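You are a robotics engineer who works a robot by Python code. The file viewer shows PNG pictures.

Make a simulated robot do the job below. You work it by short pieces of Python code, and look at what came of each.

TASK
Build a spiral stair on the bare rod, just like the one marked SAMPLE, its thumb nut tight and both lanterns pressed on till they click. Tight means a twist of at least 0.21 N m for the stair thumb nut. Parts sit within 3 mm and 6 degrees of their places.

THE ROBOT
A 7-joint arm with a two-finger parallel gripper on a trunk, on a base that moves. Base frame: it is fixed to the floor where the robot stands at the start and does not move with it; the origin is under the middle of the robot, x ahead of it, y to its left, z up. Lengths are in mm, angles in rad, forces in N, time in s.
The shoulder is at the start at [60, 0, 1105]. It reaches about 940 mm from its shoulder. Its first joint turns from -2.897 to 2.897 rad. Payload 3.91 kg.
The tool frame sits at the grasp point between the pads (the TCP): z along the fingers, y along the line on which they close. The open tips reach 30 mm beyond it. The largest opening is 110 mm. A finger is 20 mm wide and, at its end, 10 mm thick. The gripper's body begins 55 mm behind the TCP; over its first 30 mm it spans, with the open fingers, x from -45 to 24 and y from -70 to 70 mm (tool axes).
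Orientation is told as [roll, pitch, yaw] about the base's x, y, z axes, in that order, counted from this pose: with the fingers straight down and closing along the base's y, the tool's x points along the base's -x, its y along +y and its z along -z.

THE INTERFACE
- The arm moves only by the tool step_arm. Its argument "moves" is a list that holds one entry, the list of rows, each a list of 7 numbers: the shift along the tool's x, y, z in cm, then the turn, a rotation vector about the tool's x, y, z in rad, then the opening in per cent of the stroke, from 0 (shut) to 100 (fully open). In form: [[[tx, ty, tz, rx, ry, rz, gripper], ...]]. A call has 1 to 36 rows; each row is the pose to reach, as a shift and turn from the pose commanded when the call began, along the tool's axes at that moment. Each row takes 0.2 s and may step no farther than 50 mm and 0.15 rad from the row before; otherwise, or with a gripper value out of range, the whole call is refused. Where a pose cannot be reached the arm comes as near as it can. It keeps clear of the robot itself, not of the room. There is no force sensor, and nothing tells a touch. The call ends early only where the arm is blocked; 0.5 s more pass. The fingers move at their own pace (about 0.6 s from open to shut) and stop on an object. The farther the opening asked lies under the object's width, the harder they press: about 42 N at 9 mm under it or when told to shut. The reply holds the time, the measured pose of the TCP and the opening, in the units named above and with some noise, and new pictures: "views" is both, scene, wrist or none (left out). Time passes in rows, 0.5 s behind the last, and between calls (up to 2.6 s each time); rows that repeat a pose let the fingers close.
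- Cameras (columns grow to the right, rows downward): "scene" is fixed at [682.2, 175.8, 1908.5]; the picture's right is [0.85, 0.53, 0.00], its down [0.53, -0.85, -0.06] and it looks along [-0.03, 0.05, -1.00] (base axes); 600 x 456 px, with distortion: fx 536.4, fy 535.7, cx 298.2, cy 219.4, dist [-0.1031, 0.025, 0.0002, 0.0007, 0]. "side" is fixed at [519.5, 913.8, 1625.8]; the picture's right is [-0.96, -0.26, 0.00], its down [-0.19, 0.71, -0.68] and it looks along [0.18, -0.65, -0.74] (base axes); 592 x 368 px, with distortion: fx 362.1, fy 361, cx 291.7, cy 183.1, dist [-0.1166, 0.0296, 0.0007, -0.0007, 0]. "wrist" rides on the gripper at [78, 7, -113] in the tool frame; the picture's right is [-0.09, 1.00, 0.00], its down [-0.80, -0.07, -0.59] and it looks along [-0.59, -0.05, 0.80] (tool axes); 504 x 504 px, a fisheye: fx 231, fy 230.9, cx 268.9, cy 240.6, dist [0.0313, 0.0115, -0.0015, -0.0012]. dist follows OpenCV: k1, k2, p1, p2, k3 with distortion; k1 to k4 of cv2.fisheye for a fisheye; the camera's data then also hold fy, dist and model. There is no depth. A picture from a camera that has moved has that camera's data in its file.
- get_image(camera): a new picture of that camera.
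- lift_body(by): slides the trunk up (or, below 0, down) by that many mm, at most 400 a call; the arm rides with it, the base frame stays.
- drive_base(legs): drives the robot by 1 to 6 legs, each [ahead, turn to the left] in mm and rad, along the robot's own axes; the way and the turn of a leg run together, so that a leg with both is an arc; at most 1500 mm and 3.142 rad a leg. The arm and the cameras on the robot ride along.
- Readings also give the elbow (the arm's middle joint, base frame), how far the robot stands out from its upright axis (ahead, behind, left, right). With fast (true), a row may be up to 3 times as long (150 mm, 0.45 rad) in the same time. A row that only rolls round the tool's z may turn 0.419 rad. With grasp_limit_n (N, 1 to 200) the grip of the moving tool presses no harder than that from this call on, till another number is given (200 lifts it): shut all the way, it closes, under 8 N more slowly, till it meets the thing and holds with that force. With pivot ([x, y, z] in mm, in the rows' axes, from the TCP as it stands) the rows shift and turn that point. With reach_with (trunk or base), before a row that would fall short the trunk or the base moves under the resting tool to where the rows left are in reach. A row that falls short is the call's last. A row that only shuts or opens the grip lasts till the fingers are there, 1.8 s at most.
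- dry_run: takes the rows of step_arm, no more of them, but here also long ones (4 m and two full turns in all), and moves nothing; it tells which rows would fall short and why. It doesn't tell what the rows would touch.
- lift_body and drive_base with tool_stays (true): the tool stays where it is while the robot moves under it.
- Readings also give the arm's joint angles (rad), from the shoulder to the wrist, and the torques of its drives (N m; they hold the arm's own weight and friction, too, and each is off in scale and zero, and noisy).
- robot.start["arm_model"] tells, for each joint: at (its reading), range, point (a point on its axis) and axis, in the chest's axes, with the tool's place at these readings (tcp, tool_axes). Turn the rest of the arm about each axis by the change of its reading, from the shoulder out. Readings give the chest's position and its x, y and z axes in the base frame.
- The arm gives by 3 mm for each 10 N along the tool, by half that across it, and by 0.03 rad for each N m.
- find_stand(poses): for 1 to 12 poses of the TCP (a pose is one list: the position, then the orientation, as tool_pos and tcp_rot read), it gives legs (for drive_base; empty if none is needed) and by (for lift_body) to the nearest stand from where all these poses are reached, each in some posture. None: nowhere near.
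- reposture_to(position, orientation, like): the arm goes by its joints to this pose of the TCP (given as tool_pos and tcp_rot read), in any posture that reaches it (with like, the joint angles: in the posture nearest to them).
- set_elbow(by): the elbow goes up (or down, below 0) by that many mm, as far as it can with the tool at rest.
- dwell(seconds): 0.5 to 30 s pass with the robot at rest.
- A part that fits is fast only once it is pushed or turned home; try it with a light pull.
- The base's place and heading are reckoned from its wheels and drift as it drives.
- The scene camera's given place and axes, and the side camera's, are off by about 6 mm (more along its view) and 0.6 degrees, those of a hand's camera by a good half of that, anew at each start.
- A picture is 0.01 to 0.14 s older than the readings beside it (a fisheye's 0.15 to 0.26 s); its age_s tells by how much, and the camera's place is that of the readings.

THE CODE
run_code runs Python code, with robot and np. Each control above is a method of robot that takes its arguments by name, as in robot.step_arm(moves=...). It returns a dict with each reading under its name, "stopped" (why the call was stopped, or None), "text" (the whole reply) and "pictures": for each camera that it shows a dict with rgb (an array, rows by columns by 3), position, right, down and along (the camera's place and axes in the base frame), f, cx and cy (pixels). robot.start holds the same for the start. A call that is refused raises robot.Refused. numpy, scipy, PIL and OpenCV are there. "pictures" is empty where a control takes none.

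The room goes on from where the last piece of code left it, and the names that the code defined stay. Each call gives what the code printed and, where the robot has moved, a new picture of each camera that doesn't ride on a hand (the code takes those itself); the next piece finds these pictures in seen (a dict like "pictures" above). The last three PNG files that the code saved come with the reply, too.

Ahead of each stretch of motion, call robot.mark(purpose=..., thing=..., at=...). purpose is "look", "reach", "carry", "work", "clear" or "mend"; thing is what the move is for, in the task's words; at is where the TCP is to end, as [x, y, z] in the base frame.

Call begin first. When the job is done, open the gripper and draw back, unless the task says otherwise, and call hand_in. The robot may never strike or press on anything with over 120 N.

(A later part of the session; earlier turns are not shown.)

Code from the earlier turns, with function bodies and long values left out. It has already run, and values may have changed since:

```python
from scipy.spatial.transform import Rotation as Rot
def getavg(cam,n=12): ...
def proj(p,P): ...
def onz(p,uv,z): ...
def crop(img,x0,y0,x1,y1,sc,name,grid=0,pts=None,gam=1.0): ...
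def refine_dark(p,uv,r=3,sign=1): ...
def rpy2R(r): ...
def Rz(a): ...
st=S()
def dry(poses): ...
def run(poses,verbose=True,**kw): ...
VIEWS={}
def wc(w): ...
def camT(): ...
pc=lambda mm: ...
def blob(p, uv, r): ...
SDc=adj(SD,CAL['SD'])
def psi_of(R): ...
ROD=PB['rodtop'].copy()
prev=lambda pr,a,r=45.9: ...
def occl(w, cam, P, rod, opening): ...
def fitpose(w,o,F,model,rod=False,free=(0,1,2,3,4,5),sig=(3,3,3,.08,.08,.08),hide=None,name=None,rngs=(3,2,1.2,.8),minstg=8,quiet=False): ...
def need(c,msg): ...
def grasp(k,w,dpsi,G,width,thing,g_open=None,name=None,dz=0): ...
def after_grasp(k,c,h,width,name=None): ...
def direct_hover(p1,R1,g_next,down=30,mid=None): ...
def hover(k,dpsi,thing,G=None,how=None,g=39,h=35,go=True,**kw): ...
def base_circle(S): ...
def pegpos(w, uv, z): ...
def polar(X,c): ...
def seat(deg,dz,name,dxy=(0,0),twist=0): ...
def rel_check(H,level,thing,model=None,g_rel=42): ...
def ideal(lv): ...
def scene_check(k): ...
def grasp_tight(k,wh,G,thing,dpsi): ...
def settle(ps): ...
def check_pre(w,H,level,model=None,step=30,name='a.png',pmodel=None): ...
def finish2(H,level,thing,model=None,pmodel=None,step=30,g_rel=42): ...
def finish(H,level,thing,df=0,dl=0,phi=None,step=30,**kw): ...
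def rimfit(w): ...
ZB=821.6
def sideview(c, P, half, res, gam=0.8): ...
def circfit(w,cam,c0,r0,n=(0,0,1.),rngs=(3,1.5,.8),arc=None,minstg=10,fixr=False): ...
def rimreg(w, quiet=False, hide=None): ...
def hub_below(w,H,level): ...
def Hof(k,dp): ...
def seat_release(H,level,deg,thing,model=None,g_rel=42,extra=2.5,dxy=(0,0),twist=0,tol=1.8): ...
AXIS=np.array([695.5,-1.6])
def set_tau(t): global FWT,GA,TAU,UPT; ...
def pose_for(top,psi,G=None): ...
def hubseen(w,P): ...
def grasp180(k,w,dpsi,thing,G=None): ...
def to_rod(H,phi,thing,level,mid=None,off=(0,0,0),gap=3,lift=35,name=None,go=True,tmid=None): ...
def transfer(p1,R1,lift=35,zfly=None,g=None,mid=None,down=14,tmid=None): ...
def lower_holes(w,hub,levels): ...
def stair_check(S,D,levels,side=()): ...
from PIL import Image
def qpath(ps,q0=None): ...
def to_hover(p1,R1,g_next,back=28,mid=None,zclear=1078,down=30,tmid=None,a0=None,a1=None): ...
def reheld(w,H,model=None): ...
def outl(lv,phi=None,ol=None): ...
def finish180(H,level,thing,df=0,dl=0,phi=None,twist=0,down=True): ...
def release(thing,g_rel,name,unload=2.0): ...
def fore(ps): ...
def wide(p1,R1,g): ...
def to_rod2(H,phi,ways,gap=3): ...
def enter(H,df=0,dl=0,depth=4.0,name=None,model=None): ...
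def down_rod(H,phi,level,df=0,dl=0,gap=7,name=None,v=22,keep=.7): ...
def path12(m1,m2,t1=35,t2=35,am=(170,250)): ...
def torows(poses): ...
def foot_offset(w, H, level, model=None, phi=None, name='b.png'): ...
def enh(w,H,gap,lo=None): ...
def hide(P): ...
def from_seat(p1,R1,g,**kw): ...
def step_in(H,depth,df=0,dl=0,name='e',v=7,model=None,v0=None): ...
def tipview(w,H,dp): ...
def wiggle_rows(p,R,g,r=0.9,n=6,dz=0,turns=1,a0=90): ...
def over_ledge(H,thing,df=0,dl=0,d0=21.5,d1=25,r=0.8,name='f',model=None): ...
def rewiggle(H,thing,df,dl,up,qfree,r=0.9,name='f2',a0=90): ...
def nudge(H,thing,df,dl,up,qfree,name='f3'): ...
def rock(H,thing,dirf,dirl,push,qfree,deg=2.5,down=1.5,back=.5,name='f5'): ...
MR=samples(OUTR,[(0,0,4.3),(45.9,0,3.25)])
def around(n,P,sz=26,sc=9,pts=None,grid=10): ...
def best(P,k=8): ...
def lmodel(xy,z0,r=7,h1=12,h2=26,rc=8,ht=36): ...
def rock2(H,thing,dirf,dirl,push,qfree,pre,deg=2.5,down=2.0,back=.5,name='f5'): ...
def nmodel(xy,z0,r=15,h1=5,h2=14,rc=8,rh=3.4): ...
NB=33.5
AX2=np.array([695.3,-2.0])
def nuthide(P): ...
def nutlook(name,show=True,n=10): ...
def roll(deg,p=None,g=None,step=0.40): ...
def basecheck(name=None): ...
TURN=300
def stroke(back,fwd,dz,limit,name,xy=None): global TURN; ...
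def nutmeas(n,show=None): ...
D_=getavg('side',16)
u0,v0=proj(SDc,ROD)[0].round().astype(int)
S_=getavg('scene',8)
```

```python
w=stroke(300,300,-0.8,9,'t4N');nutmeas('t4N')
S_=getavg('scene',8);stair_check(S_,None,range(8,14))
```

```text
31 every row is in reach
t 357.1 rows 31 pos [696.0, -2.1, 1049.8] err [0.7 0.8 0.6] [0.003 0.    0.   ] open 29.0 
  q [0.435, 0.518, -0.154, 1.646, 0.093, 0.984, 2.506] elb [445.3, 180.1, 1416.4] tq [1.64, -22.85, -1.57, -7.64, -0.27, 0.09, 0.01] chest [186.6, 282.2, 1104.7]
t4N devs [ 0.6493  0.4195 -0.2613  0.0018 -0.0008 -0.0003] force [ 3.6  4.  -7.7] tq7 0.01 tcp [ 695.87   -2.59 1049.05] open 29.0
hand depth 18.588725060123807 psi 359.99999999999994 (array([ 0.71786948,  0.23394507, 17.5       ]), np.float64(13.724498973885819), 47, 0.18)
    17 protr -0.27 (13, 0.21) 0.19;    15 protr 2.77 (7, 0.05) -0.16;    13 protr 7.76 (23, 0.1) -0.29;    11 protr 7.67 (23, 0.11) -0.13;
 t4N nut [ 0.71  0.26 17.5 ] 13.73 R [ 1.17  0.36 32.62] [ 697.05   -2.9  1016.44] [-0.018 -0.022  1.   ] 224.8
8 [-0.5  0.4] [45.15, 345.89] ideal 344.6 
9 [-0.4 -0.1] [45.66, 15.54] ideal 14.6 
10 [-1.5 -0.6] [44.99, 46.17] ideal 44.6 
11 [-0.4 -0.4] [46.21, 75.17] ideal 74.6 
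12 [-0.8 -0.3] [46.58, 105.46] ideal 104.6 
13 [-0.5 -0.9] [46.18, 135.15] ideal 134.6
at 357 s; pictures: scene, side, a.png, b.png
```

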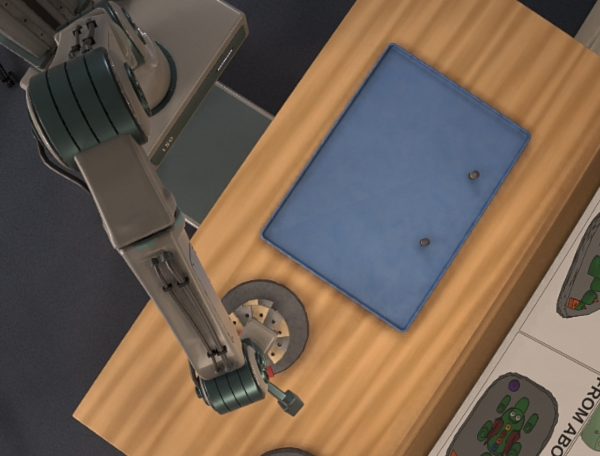

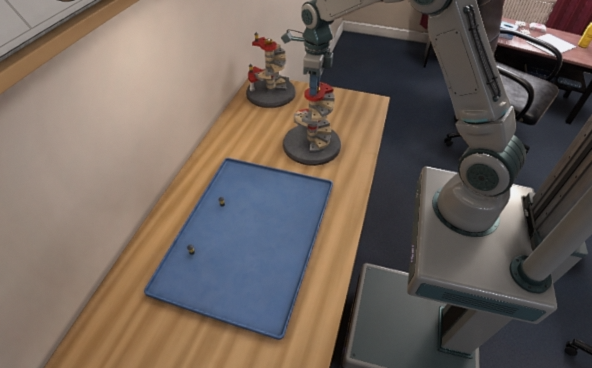

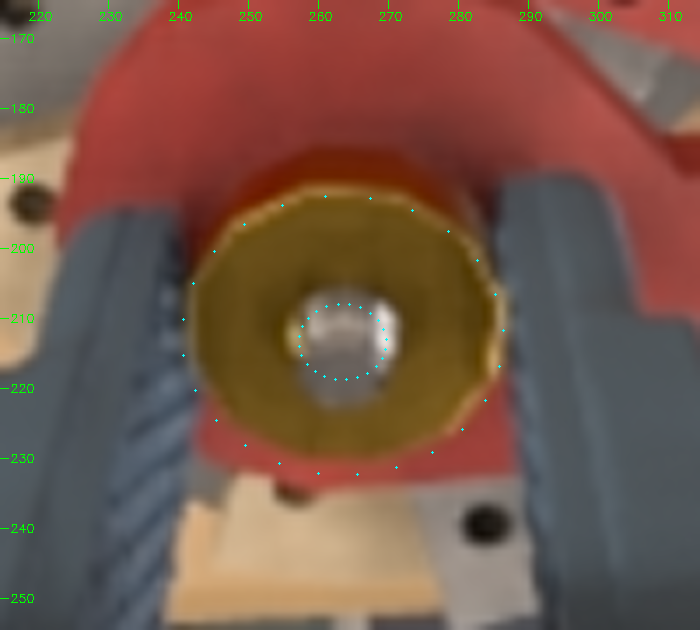

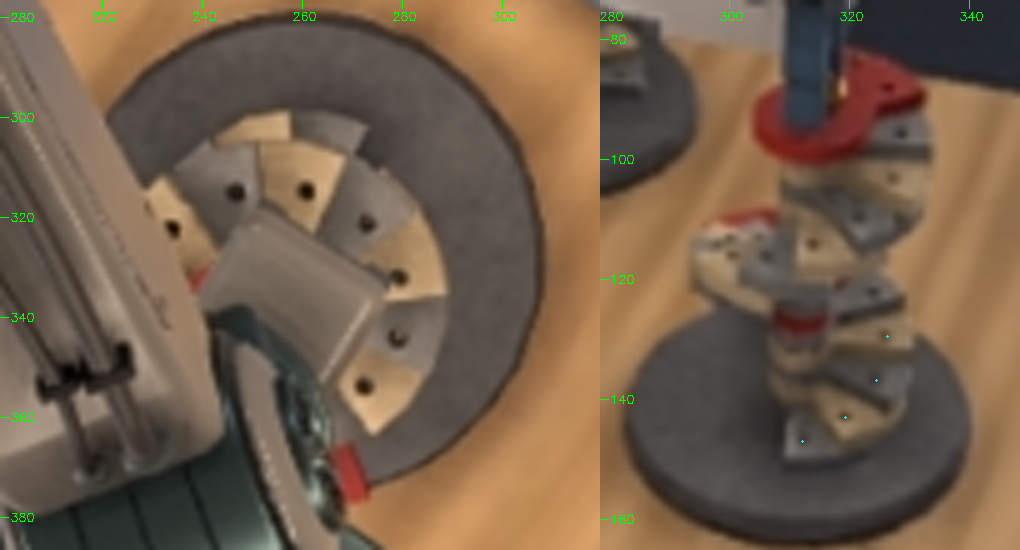

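```python
def tq_turn(deg,limit,step=.1,show=False):
    global TURN
    ps=[(st.p,st.R,st.g)]*(1 if limit!=tq_turn.lim else 0)+roll(deg,step=step);tq_turn.lim=limit
    r=run(ps,verbose=False,grasp_limit_n=limit);TURN+=deg
    dr=Rot.from_matrix(rpy2R(r['tcp_rot'])@st.R.T).as_rotvec()
    print('t',r['t'],'psi %.1f'%psi_of(st.R),'tq',r['joint torques'],'q7',r['joint angles'][6],'lag %.3f'%dr[2],'open',r['opening'],'pos',r['tool_pos']);return r
tq_turn.lim=9
robot.mark(purpose='work',thing='thumb nut',at=[float(v) for v in st.p])
r=tq_turn(8,20)
w=nutlook('t5N');nutmeas('t5N')
Image.fromarray(np.hstack([crop(VIEWS[n]['f32'],238,183,290,237,9,None,10,gam=.7) for n in ('t3N','t4N','t5N')])).save('a.png')
```

```text
t 358.3 psi 352.0 tq [0.17, -22.56, -1.9, -9.03, 0.05, -0.17, 0.13] q7 2.628 lag 0.001 open 29.0 pos [696.0, -2.2, 1049.8]
t5N devs [ 0.8308  0.8657 -0.3897  0.0022  0.0002  0.0015] force [ 1.5  3.6 -9. ] tq7 0.13 tcp [ 695.98   -2.25 1048.98] open 29.0
    17 protr -0.41 (15, 0.08) 0.31;    15 protr 0.92 (10, 0.03) -0.18;    13 protr 6.77 (9, 0.11) 0.18;    11 protr 7.40 (22, 0.03) -0.07;
 t5N nut [ 0.71  0.31 17.5 ] 13.73 R [ 0.36  0.2  34.46] [ 696.31   -2.44 1014.52] [-0.017 -0.005  1.   ] 223.93
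at 358 s; pictures: scene, side, a.png
```

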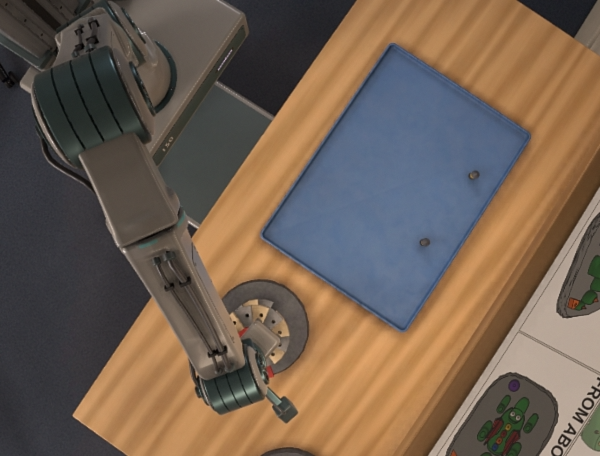

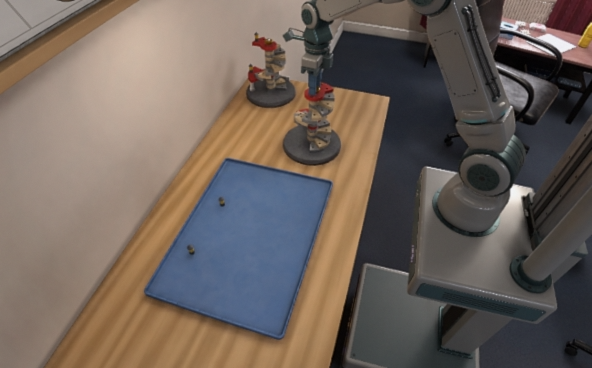

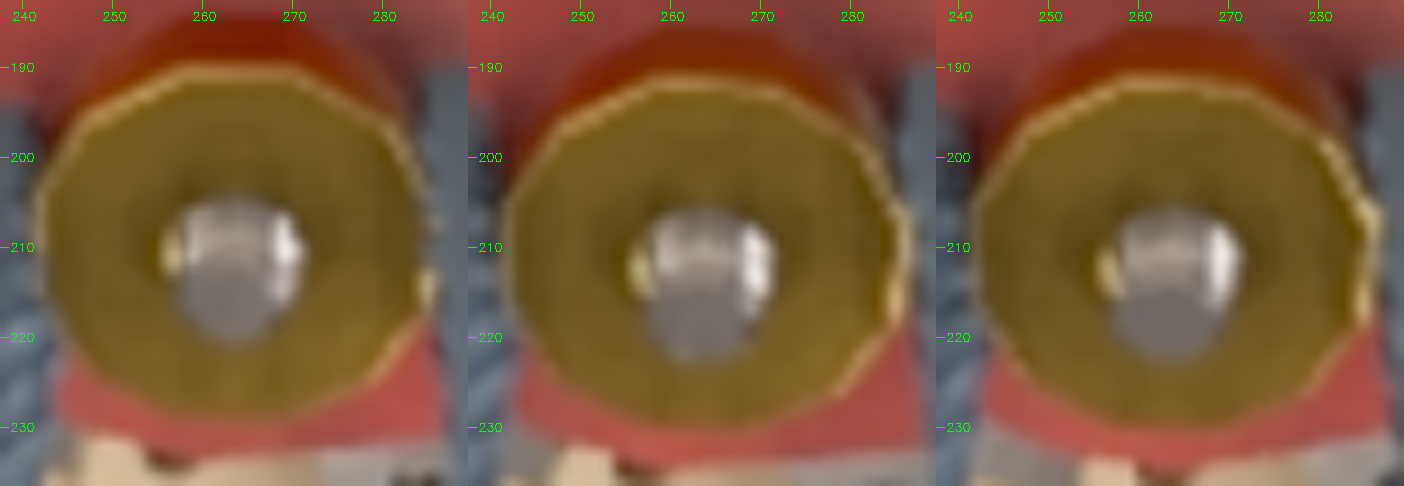

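```python
print(dry(roll(45,step=.2)))
r=tq_turn(45,11,step=.2)
w=nutlook('t6N');nutmeas('t6N');S_,D_=basecheck();stair_check(S_,None,range(8,14))
Image.fromarray(np.hstack([crop(VIEWS[n]['f32'],238,183,290,237,9,None,10,gam=.7) for n in ('t4N','t5N','t6N')])).save('a.png')
```

```text
every row is in reach
t 360.0 psi 307.0 tq [0.3, -20.18, -5.8, -7.54, 0.43, -0.41, 0.12] q7 3.009 lag 0.000 open 29.1 pos [695.7, -1.5, 1050.2]
t6N devs [ 0.6803  0.6929  0.5246 -0.0026  0.001   0.0002] force [  2.2   3.7 -12.4] tq7 0.12 tcp [ 695.86   -2.41 1049.63] open 29.1
    17 protr 0.07 (19, 0.08) -0.06;    15 protr 1.45 (8, 0.03) -0.36;    13 protr 6.29 (23, 0.08) -0.27;    11 protr 6.26 (23, 0.08) -0.11;
 t6N nut [ 0.81  0.47 17.5 ] 13.88 R [ 0.21  0.14 35.65] [ 695.84   -2.74 1013.99] [-0.021  0.01   1.   ] 223.61
8 [-12.  -10.6] [39.04, 325.76] ideal 344.6 
9 [-7.4  8.6] [42.52, 29.55] ideal 14.6 
10 [-0.6 -0.1] [45.93, 45.75] ideal 44.6 
11 [-0.4 -0.3] [46.3, 75.29] ideal 74.6 
12 [-0.6 -0.2] [46.64, 105.1] ideal 104.6 
13 [-5.2 -2.3] [48.73, 140.27] ideal 134.6
at 360 s; pictures: scene, side, b.png, a.png
```

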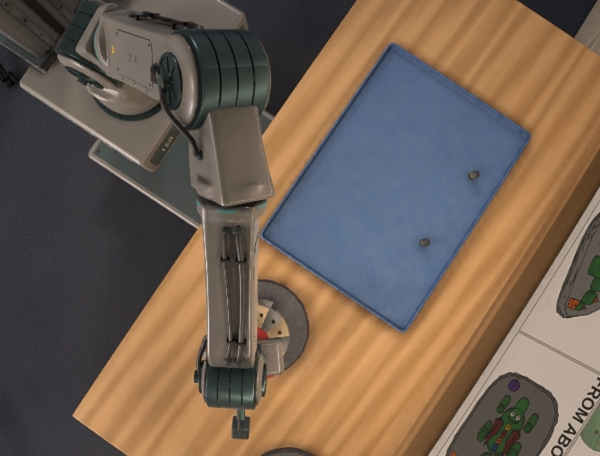

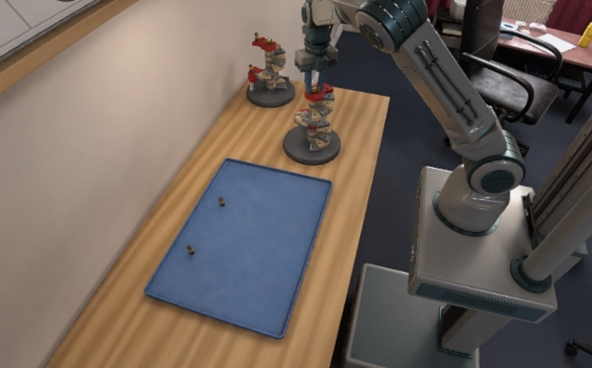

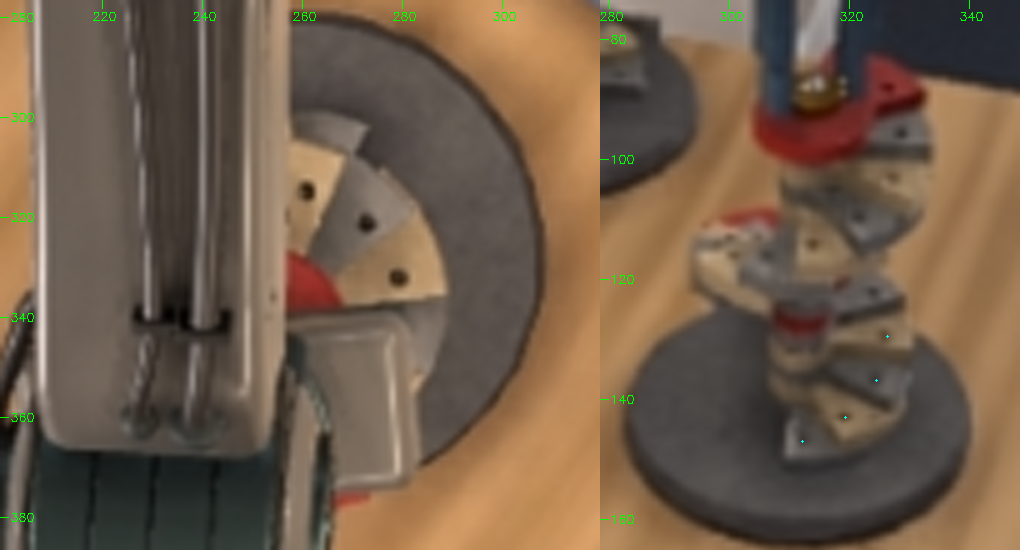

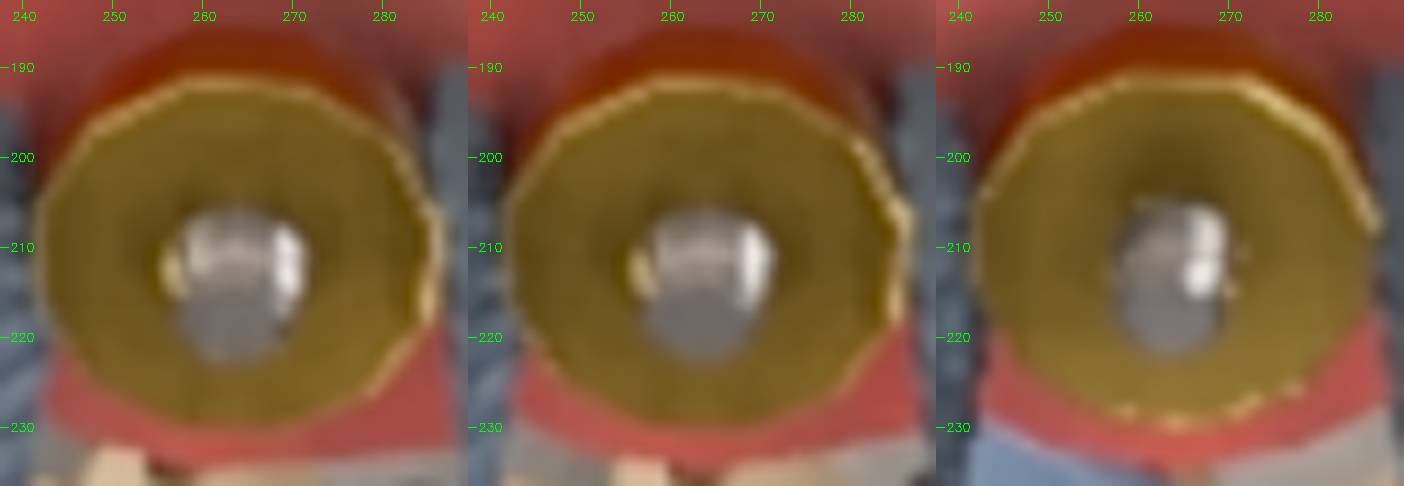

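```python
w=stroke(300,90,-0.3,11,'t7N');tq_turn.lim=11;nutmeas('t7N')
S_=getavg('scene',8);stair_check(S_,None,range(9,14))
```

```text
22 every row is in reach
t 366.3 rows 22 pos [695.1, -0.6, 1051.0] err [-0.2  2.3  2.1] [-0.002 -0.004 -0.001] open 27.4 
  q [0.417, 0.517, -0.176, 1.649, 0.106, 0.981, -0.243] elb [440.3, 185.3, 1417.3] tq [0.67, -17.69, -0.9, -5.83, -0.08, 0.0, -0.01] chest [186.1, 282.8, 1105.4]
t7N devs [-0.1765  1.4177  1.6551 -0.001  -0.0039 -0.0011] force [2.4 3.3 0.3] tq7 -0.01 tcp [ 695.15   -1.82 1050.19] open 27.4
hand depth 17.454353172037827 psi 157.00000000000003 (array([ 2.72023622,  0.45704056, 17.5       ]), np.float64(13.668102579544883), 47, 0.14)
    17 protr 0.67 (7, 0.03) 0.32;    15 protr 2.71 (13, 0.08) 0.67;    13 protr 4.90 (13, 0.1) 0.59;    11 protr 6.29 (17, 0.07) -0.18;
 t7N nut [ 2.68  0.51 17.5 ] 13.63 R [ 0.23  0.47 37.05] [ 695.22   -1.33 1013.14] [-0.006  0.003  1.   ] 225.31
9 [1.  4.7] [48.51, 20.62] ideal 14.6 
10 [-0.7  0. ] [46.02, 45.91] ideal 44.6 
11 [-0.5 -0.3] [46.24, 75.42] ideal 74.6 
12 [-0.7 -0.4] [46.51, 105.34] ideal 104.6 
13 [-0.4 -0.7] [46.23, 134.9] ideal 134.6
at 366 s; pictures: scene, side, a.png, b.png
```

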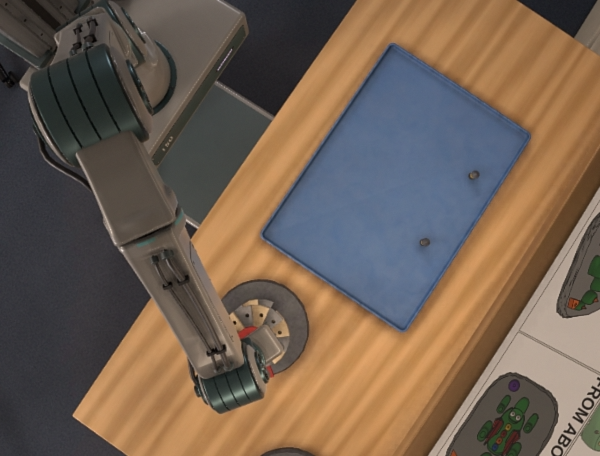

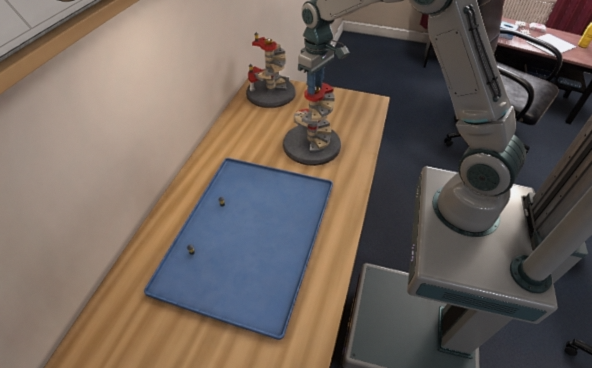

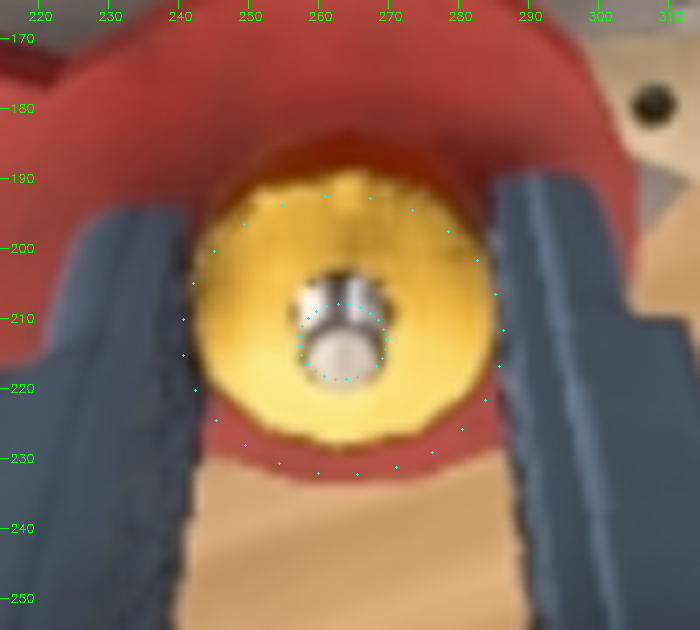

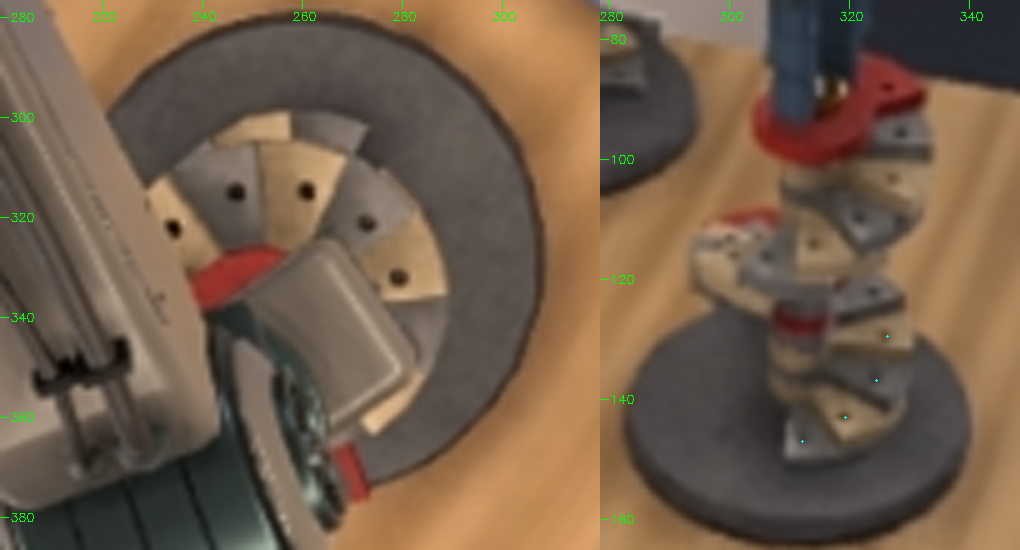

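```python
def cmp(names):
    Image.fromarray(np.hstack([crop(VIEWS[n]['f32'],236,180,292,236,8,None,10,gam=1.0) for n in names])).save('a.png')
r=tq_turn(10,20);w=nutlook('t8N',show=False);nutmeas('t8N');cmp(('t7N','t8N'))
S_=getavg('scene',8);stair_check(S_,None,range(10,14))
```

```text
t 367.4 psi 147.0 tq [-0.03, -17.81, -1.46, -5.68, 0.06, 0.0, 0.07] q7 -0.093 lag 0.005 open 27.0 pos [695.1, -0.6, 1051.0]
t8N devs [ 0.1732  1.4765  1.3879 -0.002  -0.0042  0.0057] force [2.3 2.9 0.2] tq7 0.07 tcp [ 695.46   -1.73 1050.02] open 27.0
    17 protr 0.85 (13, 0.07) -0.21;    15 protr 2.13 (15, 0.05) -0.31;    13 protr 5.00 (14, 0.08) 0.55;    11 protr 6.75 (20, 0.09) -0.16;
 t8N nut [ 2.7   0.51 17.5 ] 13.65 R [ 0.17  0.29 37.15] [ 695.59   -1.45 1012.86] [-0.01 -0.    1.  ] 222.34
10 [-0.5  0.1] [46.12, 45.83] ideal 44.6 
11 [-0.7 -0.3] [46.2, 75.56] ideal 74.6 
12 [-0.8 -0.4] [46.53, 105.37] ideal 104.6 
13 [-0.3 -0.7] [46.22, 134.79] ideal 134.6
at 367 s; pictures: scene, side, a.png
```

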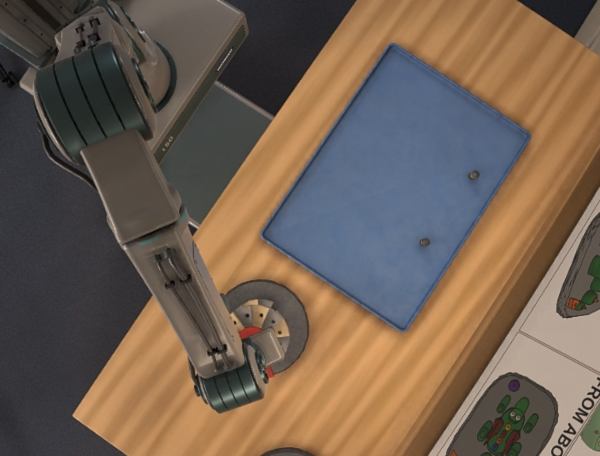

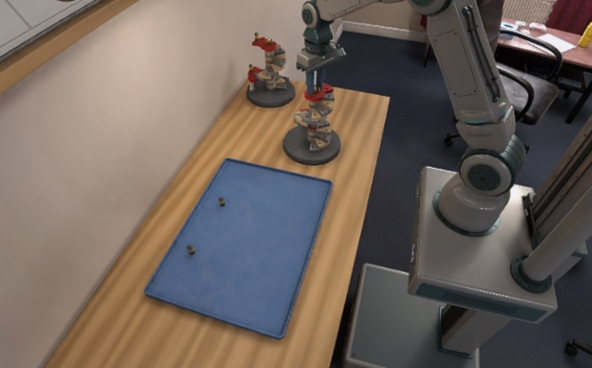

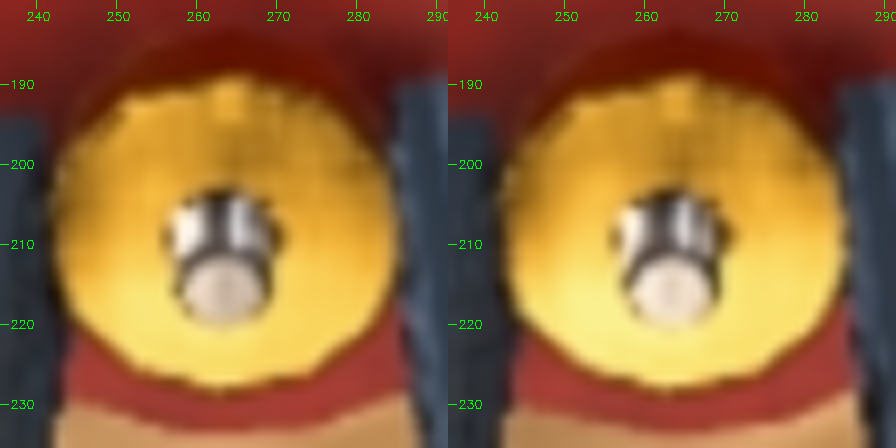

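```python
def Rphi(n,show=None):
    w=VIEWS[n];pe,Re=w['pose'];c=wc(w);out=[]
    for lv in (16,15,14,13):
        P=prev(dict(c=np.array([695.5,-2.2,ZB+12*lv-.6]),phi=ideal(lv)),0);uv=proj(c,P)[0]
        if uv[1]>255 or occl(w,camT(),((P-pe)@Re)[None],None,30)[0]: continue
        r_=3.15*231/np.linalg.norm(P-c['position']);u2,e=blob(w,refine_dark(w,uv,6),r_);out.append((lv,[float(a) for a in polar(onz(c,u2,P[2])[0],np.array([*pe[:2],0]))],(e/r_).round(1).tolist()))
    print(n,out)
for n in ('s5N','t6N','t7N','t8N'): Rphi(n)
Image.fromarray(np.hstack([crop(VIEWS[n]['f32'],170,90,340,270,3.8,None,20,gam=.8) for n in ('t7N','t8N')])).save('a.png')
D_=getavg('side',16);u0,v0=proj(SDc,ROD)[0].round().astype(int);crop(D_['f32'],u0-24,v0-12,u0+26,v0+30,18,'b.png',5,proj(SDc,[prev(dict(c=np.array([*AXIS,ZB+12*lv]),phi=ideal(lv)),0) for lv in (13,14,15,16)]));
```

```text
s5N [(16, [46.72, 226.29], [2.0, 2.1]), (15, [45.95, 197.21], [1.8, 2.0]), (13, [43.8, 144.73], [1.3, 3.2])]
t6N [(16, [46.23, 223.69], [1.9, 2.1]), (13, [29.35, 135.7], [1.9, 2.6])]
t7N [(16, [45.51, 225.0], [1.9, 2.1]), (15, [46.12, 195.33], [2.0, 2.1]), (14, [46.2, 165.3], [2.1, 2.2]), (13, [46.15, 135.34], [2.2, 2.2])]
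t8N [(16, [45.52, 221.93], [1.9, 2.1]), (15, [45.94, 192.16], [2.1, 2.2]), (14, [46.14, 162.17], [2.1, 2.2]), (13, [46.0, 132.21], [2.1, 2.2])]
at 367 s; pictures: a.png, b.png
```

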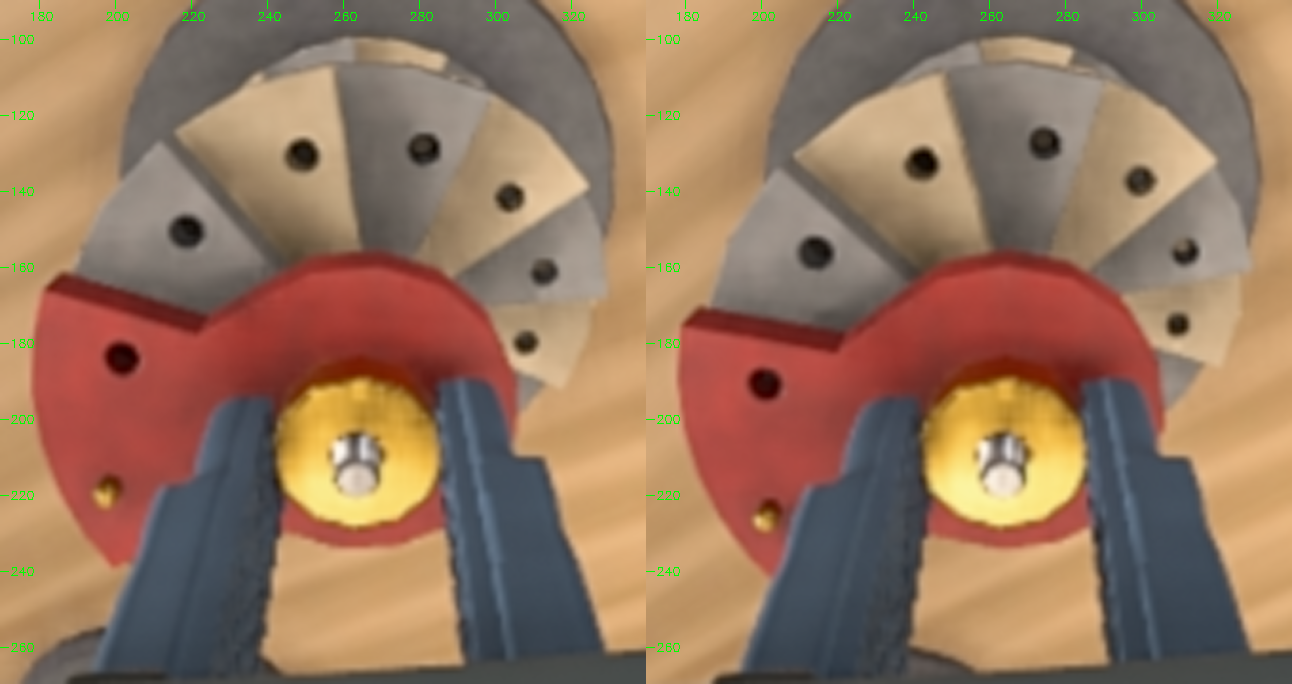

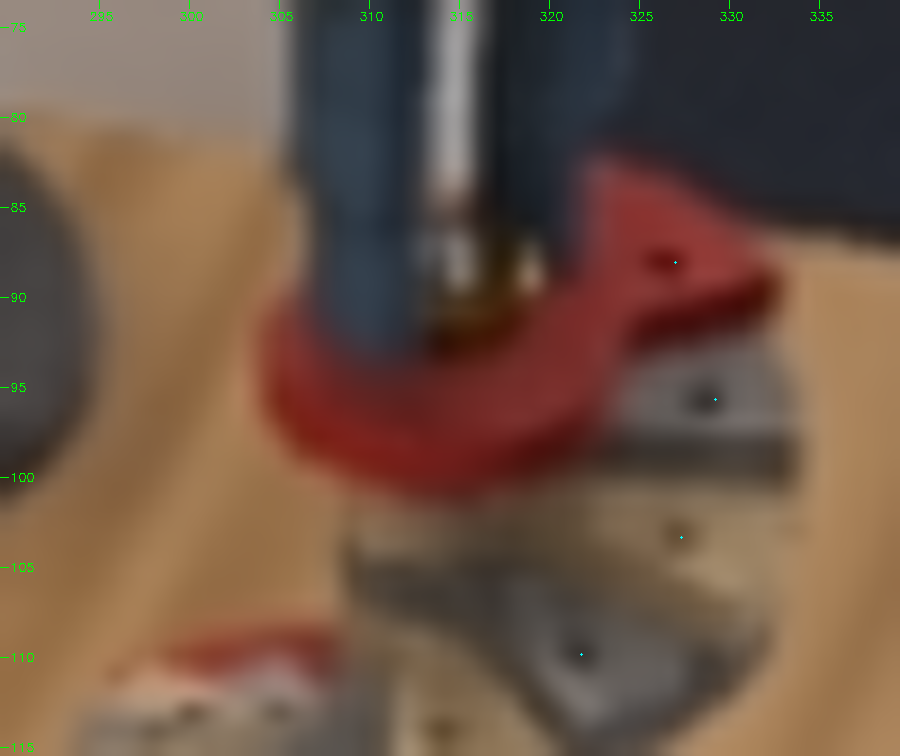

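```python
for i in range(6):
    r=tq_turn(15,16,step=.2)
    if r['joint torques'][6]>0.19: break
w=nutlook('t9N',show=False);nutmeas('t9N');cmp(('t8N','t9N'))
S_,D_=basecheck();stair_check(S_,None,range(9,14))
```

```text
t 368.5 psi 132.0 tq [0.41, -17.51, -2.02, -6.37, -0.05, -0.35, 0.13] q7 0.147 lag 0.002 open 27.4 pos [695.2, -0.6, 1050.9]
t 369.3 psi 117.0 tq [0.16, -17.83, -2.06, -6.36, 0.02, -0.4, 0.18] q7 0.377 lag 0.004 open 27.4 pos [695.2, -0.5, 1050.9]
t 370.2 psi 102.0 tq [0.87, -18.24, -2.88, -5.81, -0.2, -0.43, 0.12] q7 0.609 lag 0.006 open 27.4 pos [695.3, -0.5, 1050.8]
t 371.2 psi 87.0 tq [0.13, -17.56, -2.76, -6.91, 0.0, -0.5, 0.17] q7 0.846 lag 0.002 open 27.4 pos [695.4, -0.5, 1050.8]
t 372.3 psi 72.0 tq [0.05, -18.84, -2.96, -7.08, 0.17, -0.47, 0.2] q7 1.08 lag 0.002 open 27.4 pos [695.5, -0.5, 1050.7]
t9N devs [ 0.7025  1.5777  0.7294 -0.003   0.0012  0.0018] force [ 1.3  4.2 -3.8] tq7 0.2 tcp [ 695.82   -1.68 1049.55] open 27.4
    17 protr 0.50 (17, 0.06) 0.12;    15 protr 2.78 (8, 0.02) -0.16;    13 protr 6.52 (23, 0.11) 0.07;    11 protr 6.50 (23, 0.12) 0.23;
 t9N nut [ 1.84  0.22 17.5 ] 13.78 R [ 0.6   0.59 35.52] [ 696.53   -1.37 1014.03] [-0.012 -0.027  1.   ] 224.71
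9 [-0.1 -0.4] [45.91, 15.07] ideal 14.6 
10 [7.2 5.9] [55.76, 44.29] ideal 44.6 
11 [-0.6 -0.4] [46.16, 75.52] ideal 74.6 
12 [-0.5 -0.1] [46.66, 104.97] ideal 104.6 
13 [-0.1 -0.4] [46.26, 134.4] ideal 134.6
at 372 s; pictures: scene, side, a.png, b.png
```

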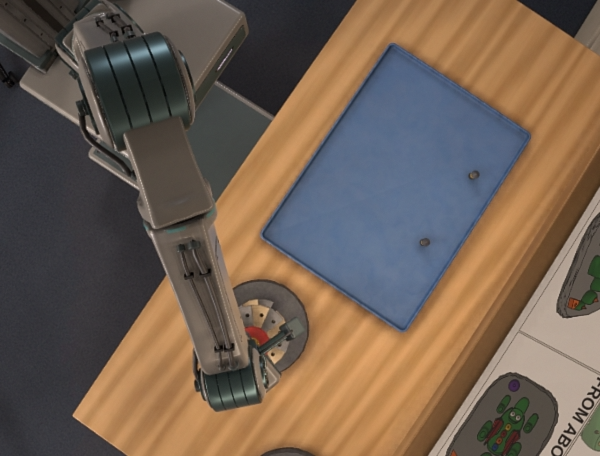

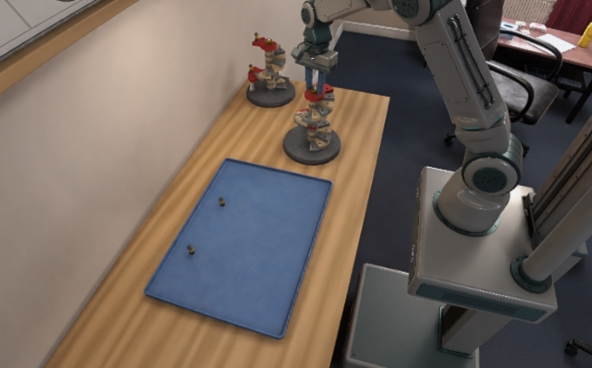

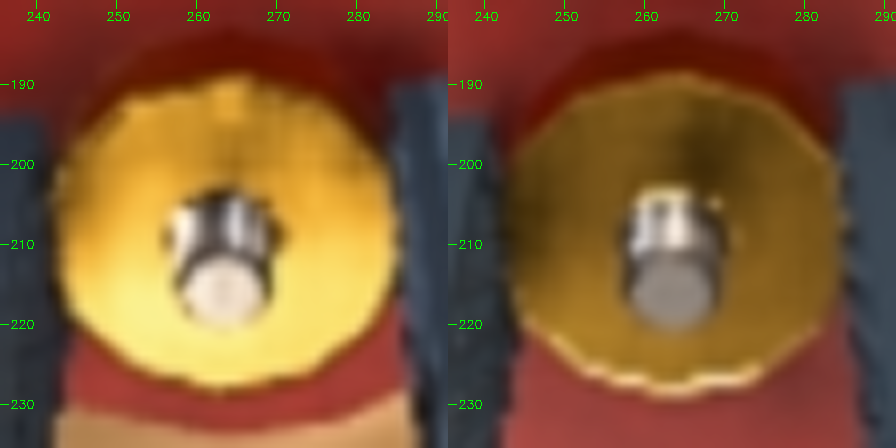

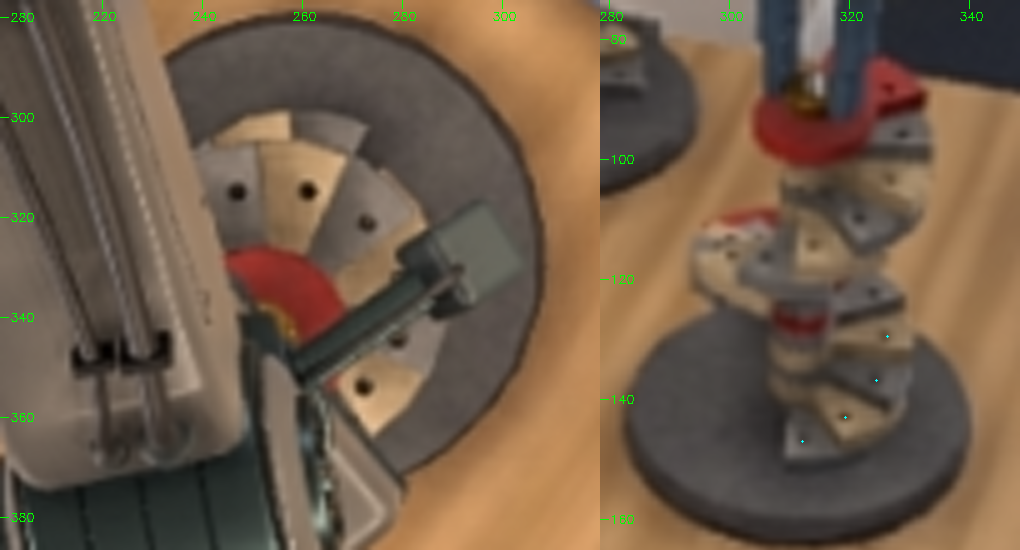

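```python
for i in range(4):
    r=tq_turn(17,22,step=.2)
    if r['joint torques'][6]>0.40: break
w=nutlook('t10N',show=False);nutmeas('t10N');cmp(('t9N','t10N'))
S_,D_=basecheck();stair_check(S_,None,range(9,14))
```

```text
t 373.4 psi 55.0 tq [0.56, -18.91, -3.7, -7.39, 0.1, -0.66, 0.18] q7 1.339 lag 0.005 open 27.2 pos [695.5, -0.6, 1050.7]
t 374.4 psi 38.0 tq [0.66, -17.36, -3.8, -6.62, 0.1, -0.63, 0.17] q7 1.6 lag 0.005 open 27.2 pos [695.6, -0.7, 1050.6]
t 375.4 psi 21.0 tq [0.47, -17.65, -4.41, -6.87, 0.13, -0.65, 0.18] q7 1.862 lag 0.004 open 27.2 pos [695.6, -0.7, 1050.5]
t 376.4 psi 4.0 tq [0.98, -17.21, -4.92, -5.11, -0.32, 0.0, 0.22] q7 2.119 lag 0.004 open 27.2 pos [695.6, -0.8, 1050.5]
t10N devs [0.583  1.5372 0.6834 0.0005 0.0023 0.0045] force [ 5.4  4.1 -4.4] tq7 0.22 tcp [ 695.82   -1.66 1049.54] open 27.2
    17 protr -1.92 (17, 0.06) 0.37;    15 protr 5.42 (8, 0.02) -0.27;    13 protr 5.99 (10, 0.02) -0.23;    11 protr 7.92 (23, 0.06) 0.36;
 t10N nut [ 2.35  0.26 17.5 ] 13.4 R [ 2.38  0.43 33.32] [ 698.17   -1.9  1016.21] [-0.001 -0.021  1.   ] 222.0
9 [-0.7 -0.6] [45.31, 15.01] ideal 14.6 
10 [-0.2 -0.1] [46.27, 45.33] ideal 44.6 
11 [-0.3 -0.6] [45.98, 75.04] ideal 74.6 
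12 [-0.4 -0.1] [46.66, 104.92] ideal 104.6 
13 [9.1 0.1] [40.75, 124.54] ideal 134.6
at 376 s; pictures: scene, side, a.png, b.png
```

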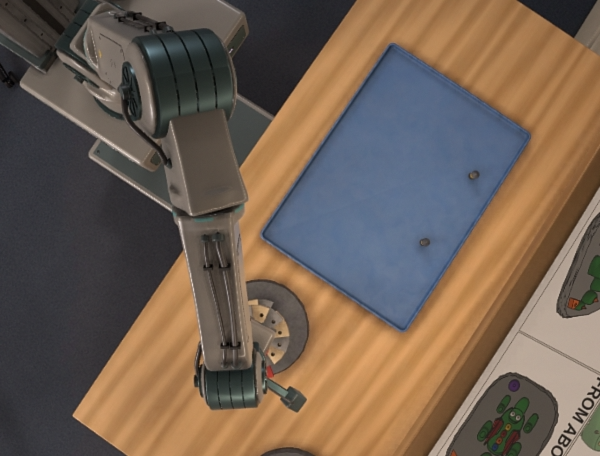

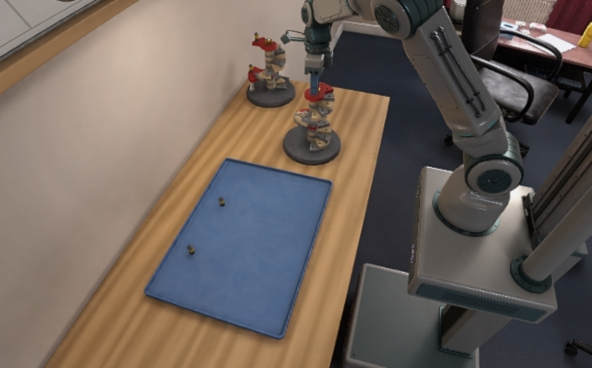

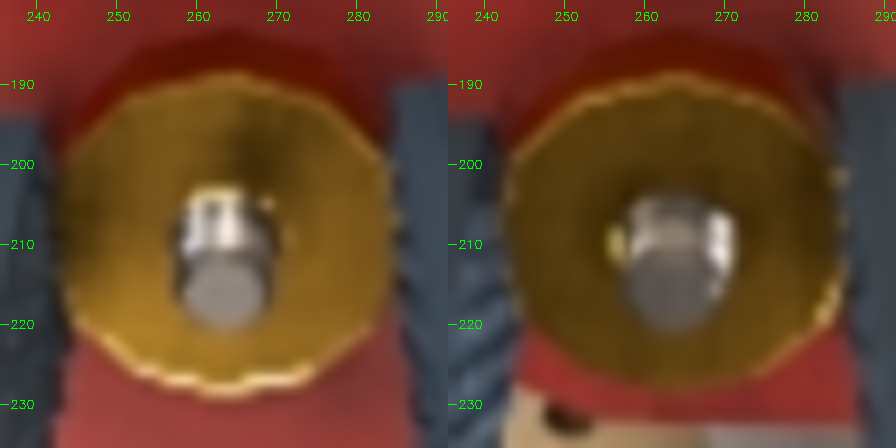

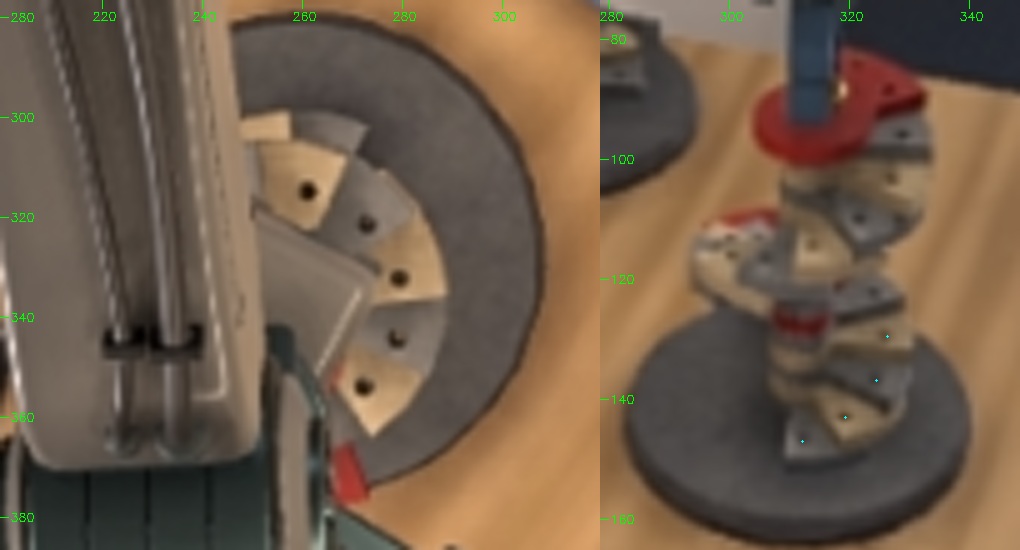

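```python
w=stroke(270,45,-0.5,22,'t11N');tq_turn.lim=22
if w['rd']['joint torques'][6]<0.40:
    for i in range(5):
        r=tq_turn(40,22,step=.3)
        if r['joint torques'][6]>0.36: break
w=nutlook('t12N',show=False);nutmeas('t12N');cmp(('t10N','t11N','t12N'))
S_,D_=basecheck();stair_check(S_,None,range(9,14))
```

```text
19 every row is in reach
t 381.5 rows 19 pos [694.7, -2.6, 1049.2] err [-0.6  0.3  0.8] [-0.002 -0.001  0.001] open 27.2 
  q [0.632, 0.518, 0.115, 1.648, -0.07, 0.981, -1.365] elb [423.5, 151.8, 1417.5] tq [0.57, -20.47, -0.34, -7.45, -0.01, -0.66, 0.22] chest [185.2, 282.5, 1105.3]
t11N devs [-1.0239  0.0565 -0.2723 -0.0011  0.0009  0.0011] force [-0.5  4.5 -1.5] tq7 0.22 tcp [ 694.52   -2.87 1048.31] open 27.2
hand depth 19.3306580014671 psi 228.99999999999997 (array([ 1.69051509,  0.466343  , 17.5       ]), np.float64(13.866773627331417), 45, 0.13)
t 382.6 psi 189.0 tq [0.33, -19.59, -1.06, -7.83, 0.1, -0.52, 0.29] q7 -0.742 lag 0.005 open 27.2 pos [694.5, -2.3, 1049.1]
t 383.8 psi 149.0 tq [1.02, -19.03, -1.98, -6.88, -0.19, -0.02, 0.21] q7 -0.119 lag 0.006 open 28.8 pos [695.8, -1.9, 1048.8]
t 385.2 psi 109.0 tq [0.07, -18.63, -2.35, -6.65, 0.01, 0.08, 0.37] q7 0.504 lag 0.004 open 28.9 pos [695.5, -2.3, 1048.8]
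t12N devs [ 0.6264  0.0982 -0.4403  0.0006 -0.0015  0.0042] force [ 3.1  3.  -3.4] tq7 0.37 tcp [ 695.85   -2.84 1048.15] open 28.9
    17 protr -1.12 (15, 0.05) 0.97;    15 protr 2.31 (12, 0.13) 0.29;    13 protr 5.78 (7, 0.08) 0.23;    11 protr 8.34 (23, 0.04) -0.56;
 t12N nut [ 2.94  0.75 17.5 ] 13.7 R [ 3.16  0.56 31.99] [ 695.37    0.34 1016.16] [-0.015 -0.023  1.   ] 224.58
9 [-0.5 -0.8] [45.39, 14.79] ideal 14.6 
10 [-0.3 -0.2] [46.15, 45.43] ideal 44.6 
11 [-0.5 -0.4] [46.19, 75.32] ideal 74.6 
12 [1.  0.1] [46.52, 103.12] ideal 104.6 
13 [0.  0.6] [46.85, 133.4] ideal 134.6
at 385 s; pictures: scene, side, a.png, b.png
```

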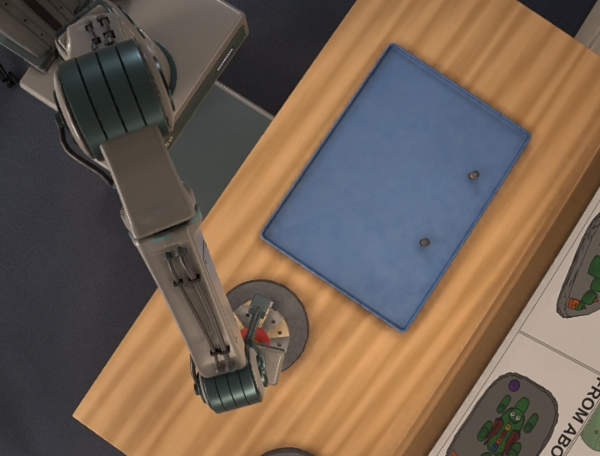

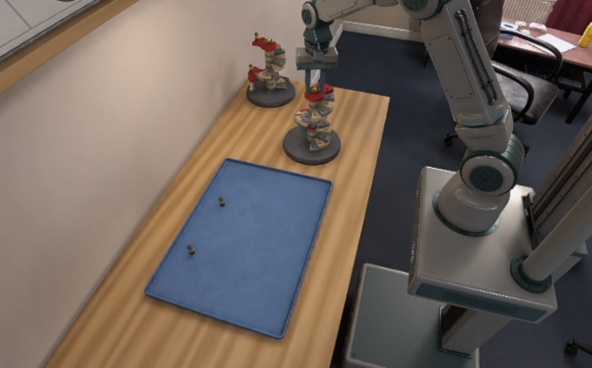

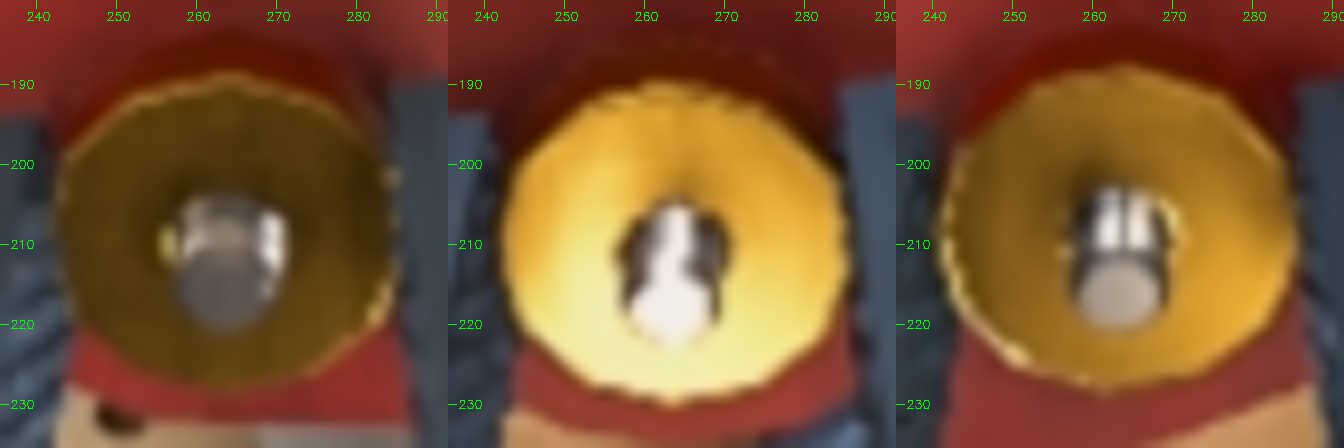

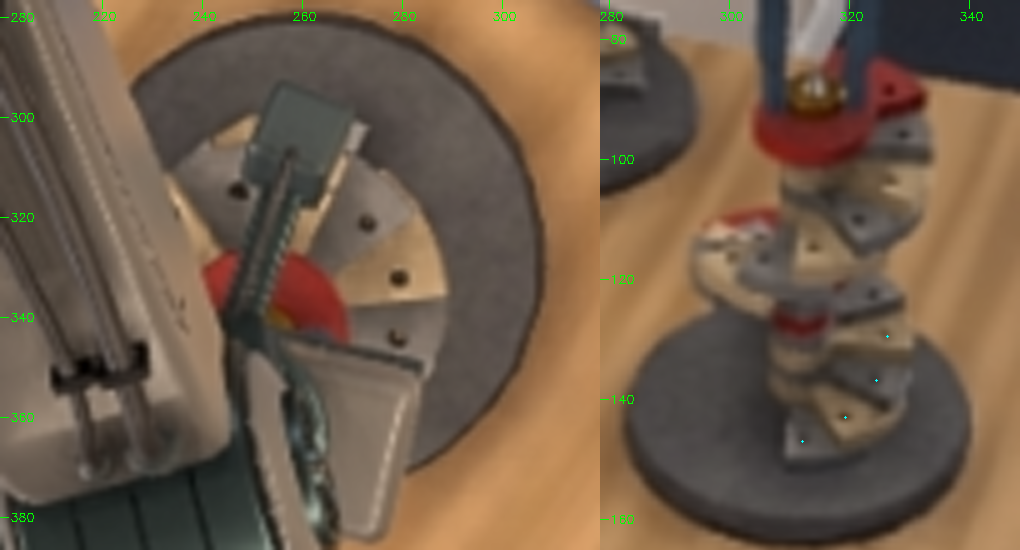

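```python
for i in range(4):
    r=tq_turn(12,38,step=.1)
    w=nutlook('t13N%d'%i,show=False)
    if r['joint torques'][6]>0.44: break
cmp(['t12N']+['t13N%d'%j for j in range(i+1)][-2:])
S_,D_=basecheck();stair_check(S_,None,range(8,14))
```

```text
t 386.4 psi 97.0 tq [0.09, -19.02, -2.25, -6.51, 0.23, 0.07, 0.3] q7 0.691 lag 0.005 open 28.9 pos [695.3, -3.6, 1048.8]
t13N0 devs [ 0.1134 -0.363  -0.404   0.0007 -0.0018  0.0033] force [ 2.8  2.6 -3.7] tq7 0.3 tcp [ 695.4    -3.21 1048.2 ] open 28.9
t 387.2 psi 85.0 tq [-1.28, -19.25, -1.74, -6.91, 0.45, -0.29, 0.02] q7 0.887 lag -0.002 open 27.7 pos [696.6, -1.3, 1048.7]
t13N1 devs [ 1.0798  1.5601 -0.6048 -0.0001  0.002  -0.0026] force [ 0.5  2.2 -3.4] tq7 0.02 tcp [ 696.2    -1.68 1048.05] open 27.7
t 388.2 psi 73.0 tq [-0.48, -20.29, -2.7, -7.93, 0.77, -0.55, 0.7] q7 1.054 lag 0.017 open 27.4 pos [696.6, -1.1, 1048.8]
t13N2 devs [ 0.8811  1.3582 -0.6057  0.0015  0.0003  0.0157] force [-0.1  3.1 -5.9] tq7 0.7 tcp [ 696.04   -1.84 1048.02] open 27.4
8 [-0.6  0.2] [45.06, 345.68] ideal 344.6 
9 [-0.9 -0.6] [45.12, 15.12] ideal 14.6 
10 [3.6 5.5] [52.94, 46.75] ideal 44.6 
11 [-0.5 -0.4] [46.12, 75.3] ideal 74.6 
12 [-0.4  0. ] [46.77, 104.8] ideal 104.6 
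13 [ 0.2 -0. ] [46.33, 133.81] ideal 134.6
at 388 s; pictures: scene, side, a.png, b.png
```

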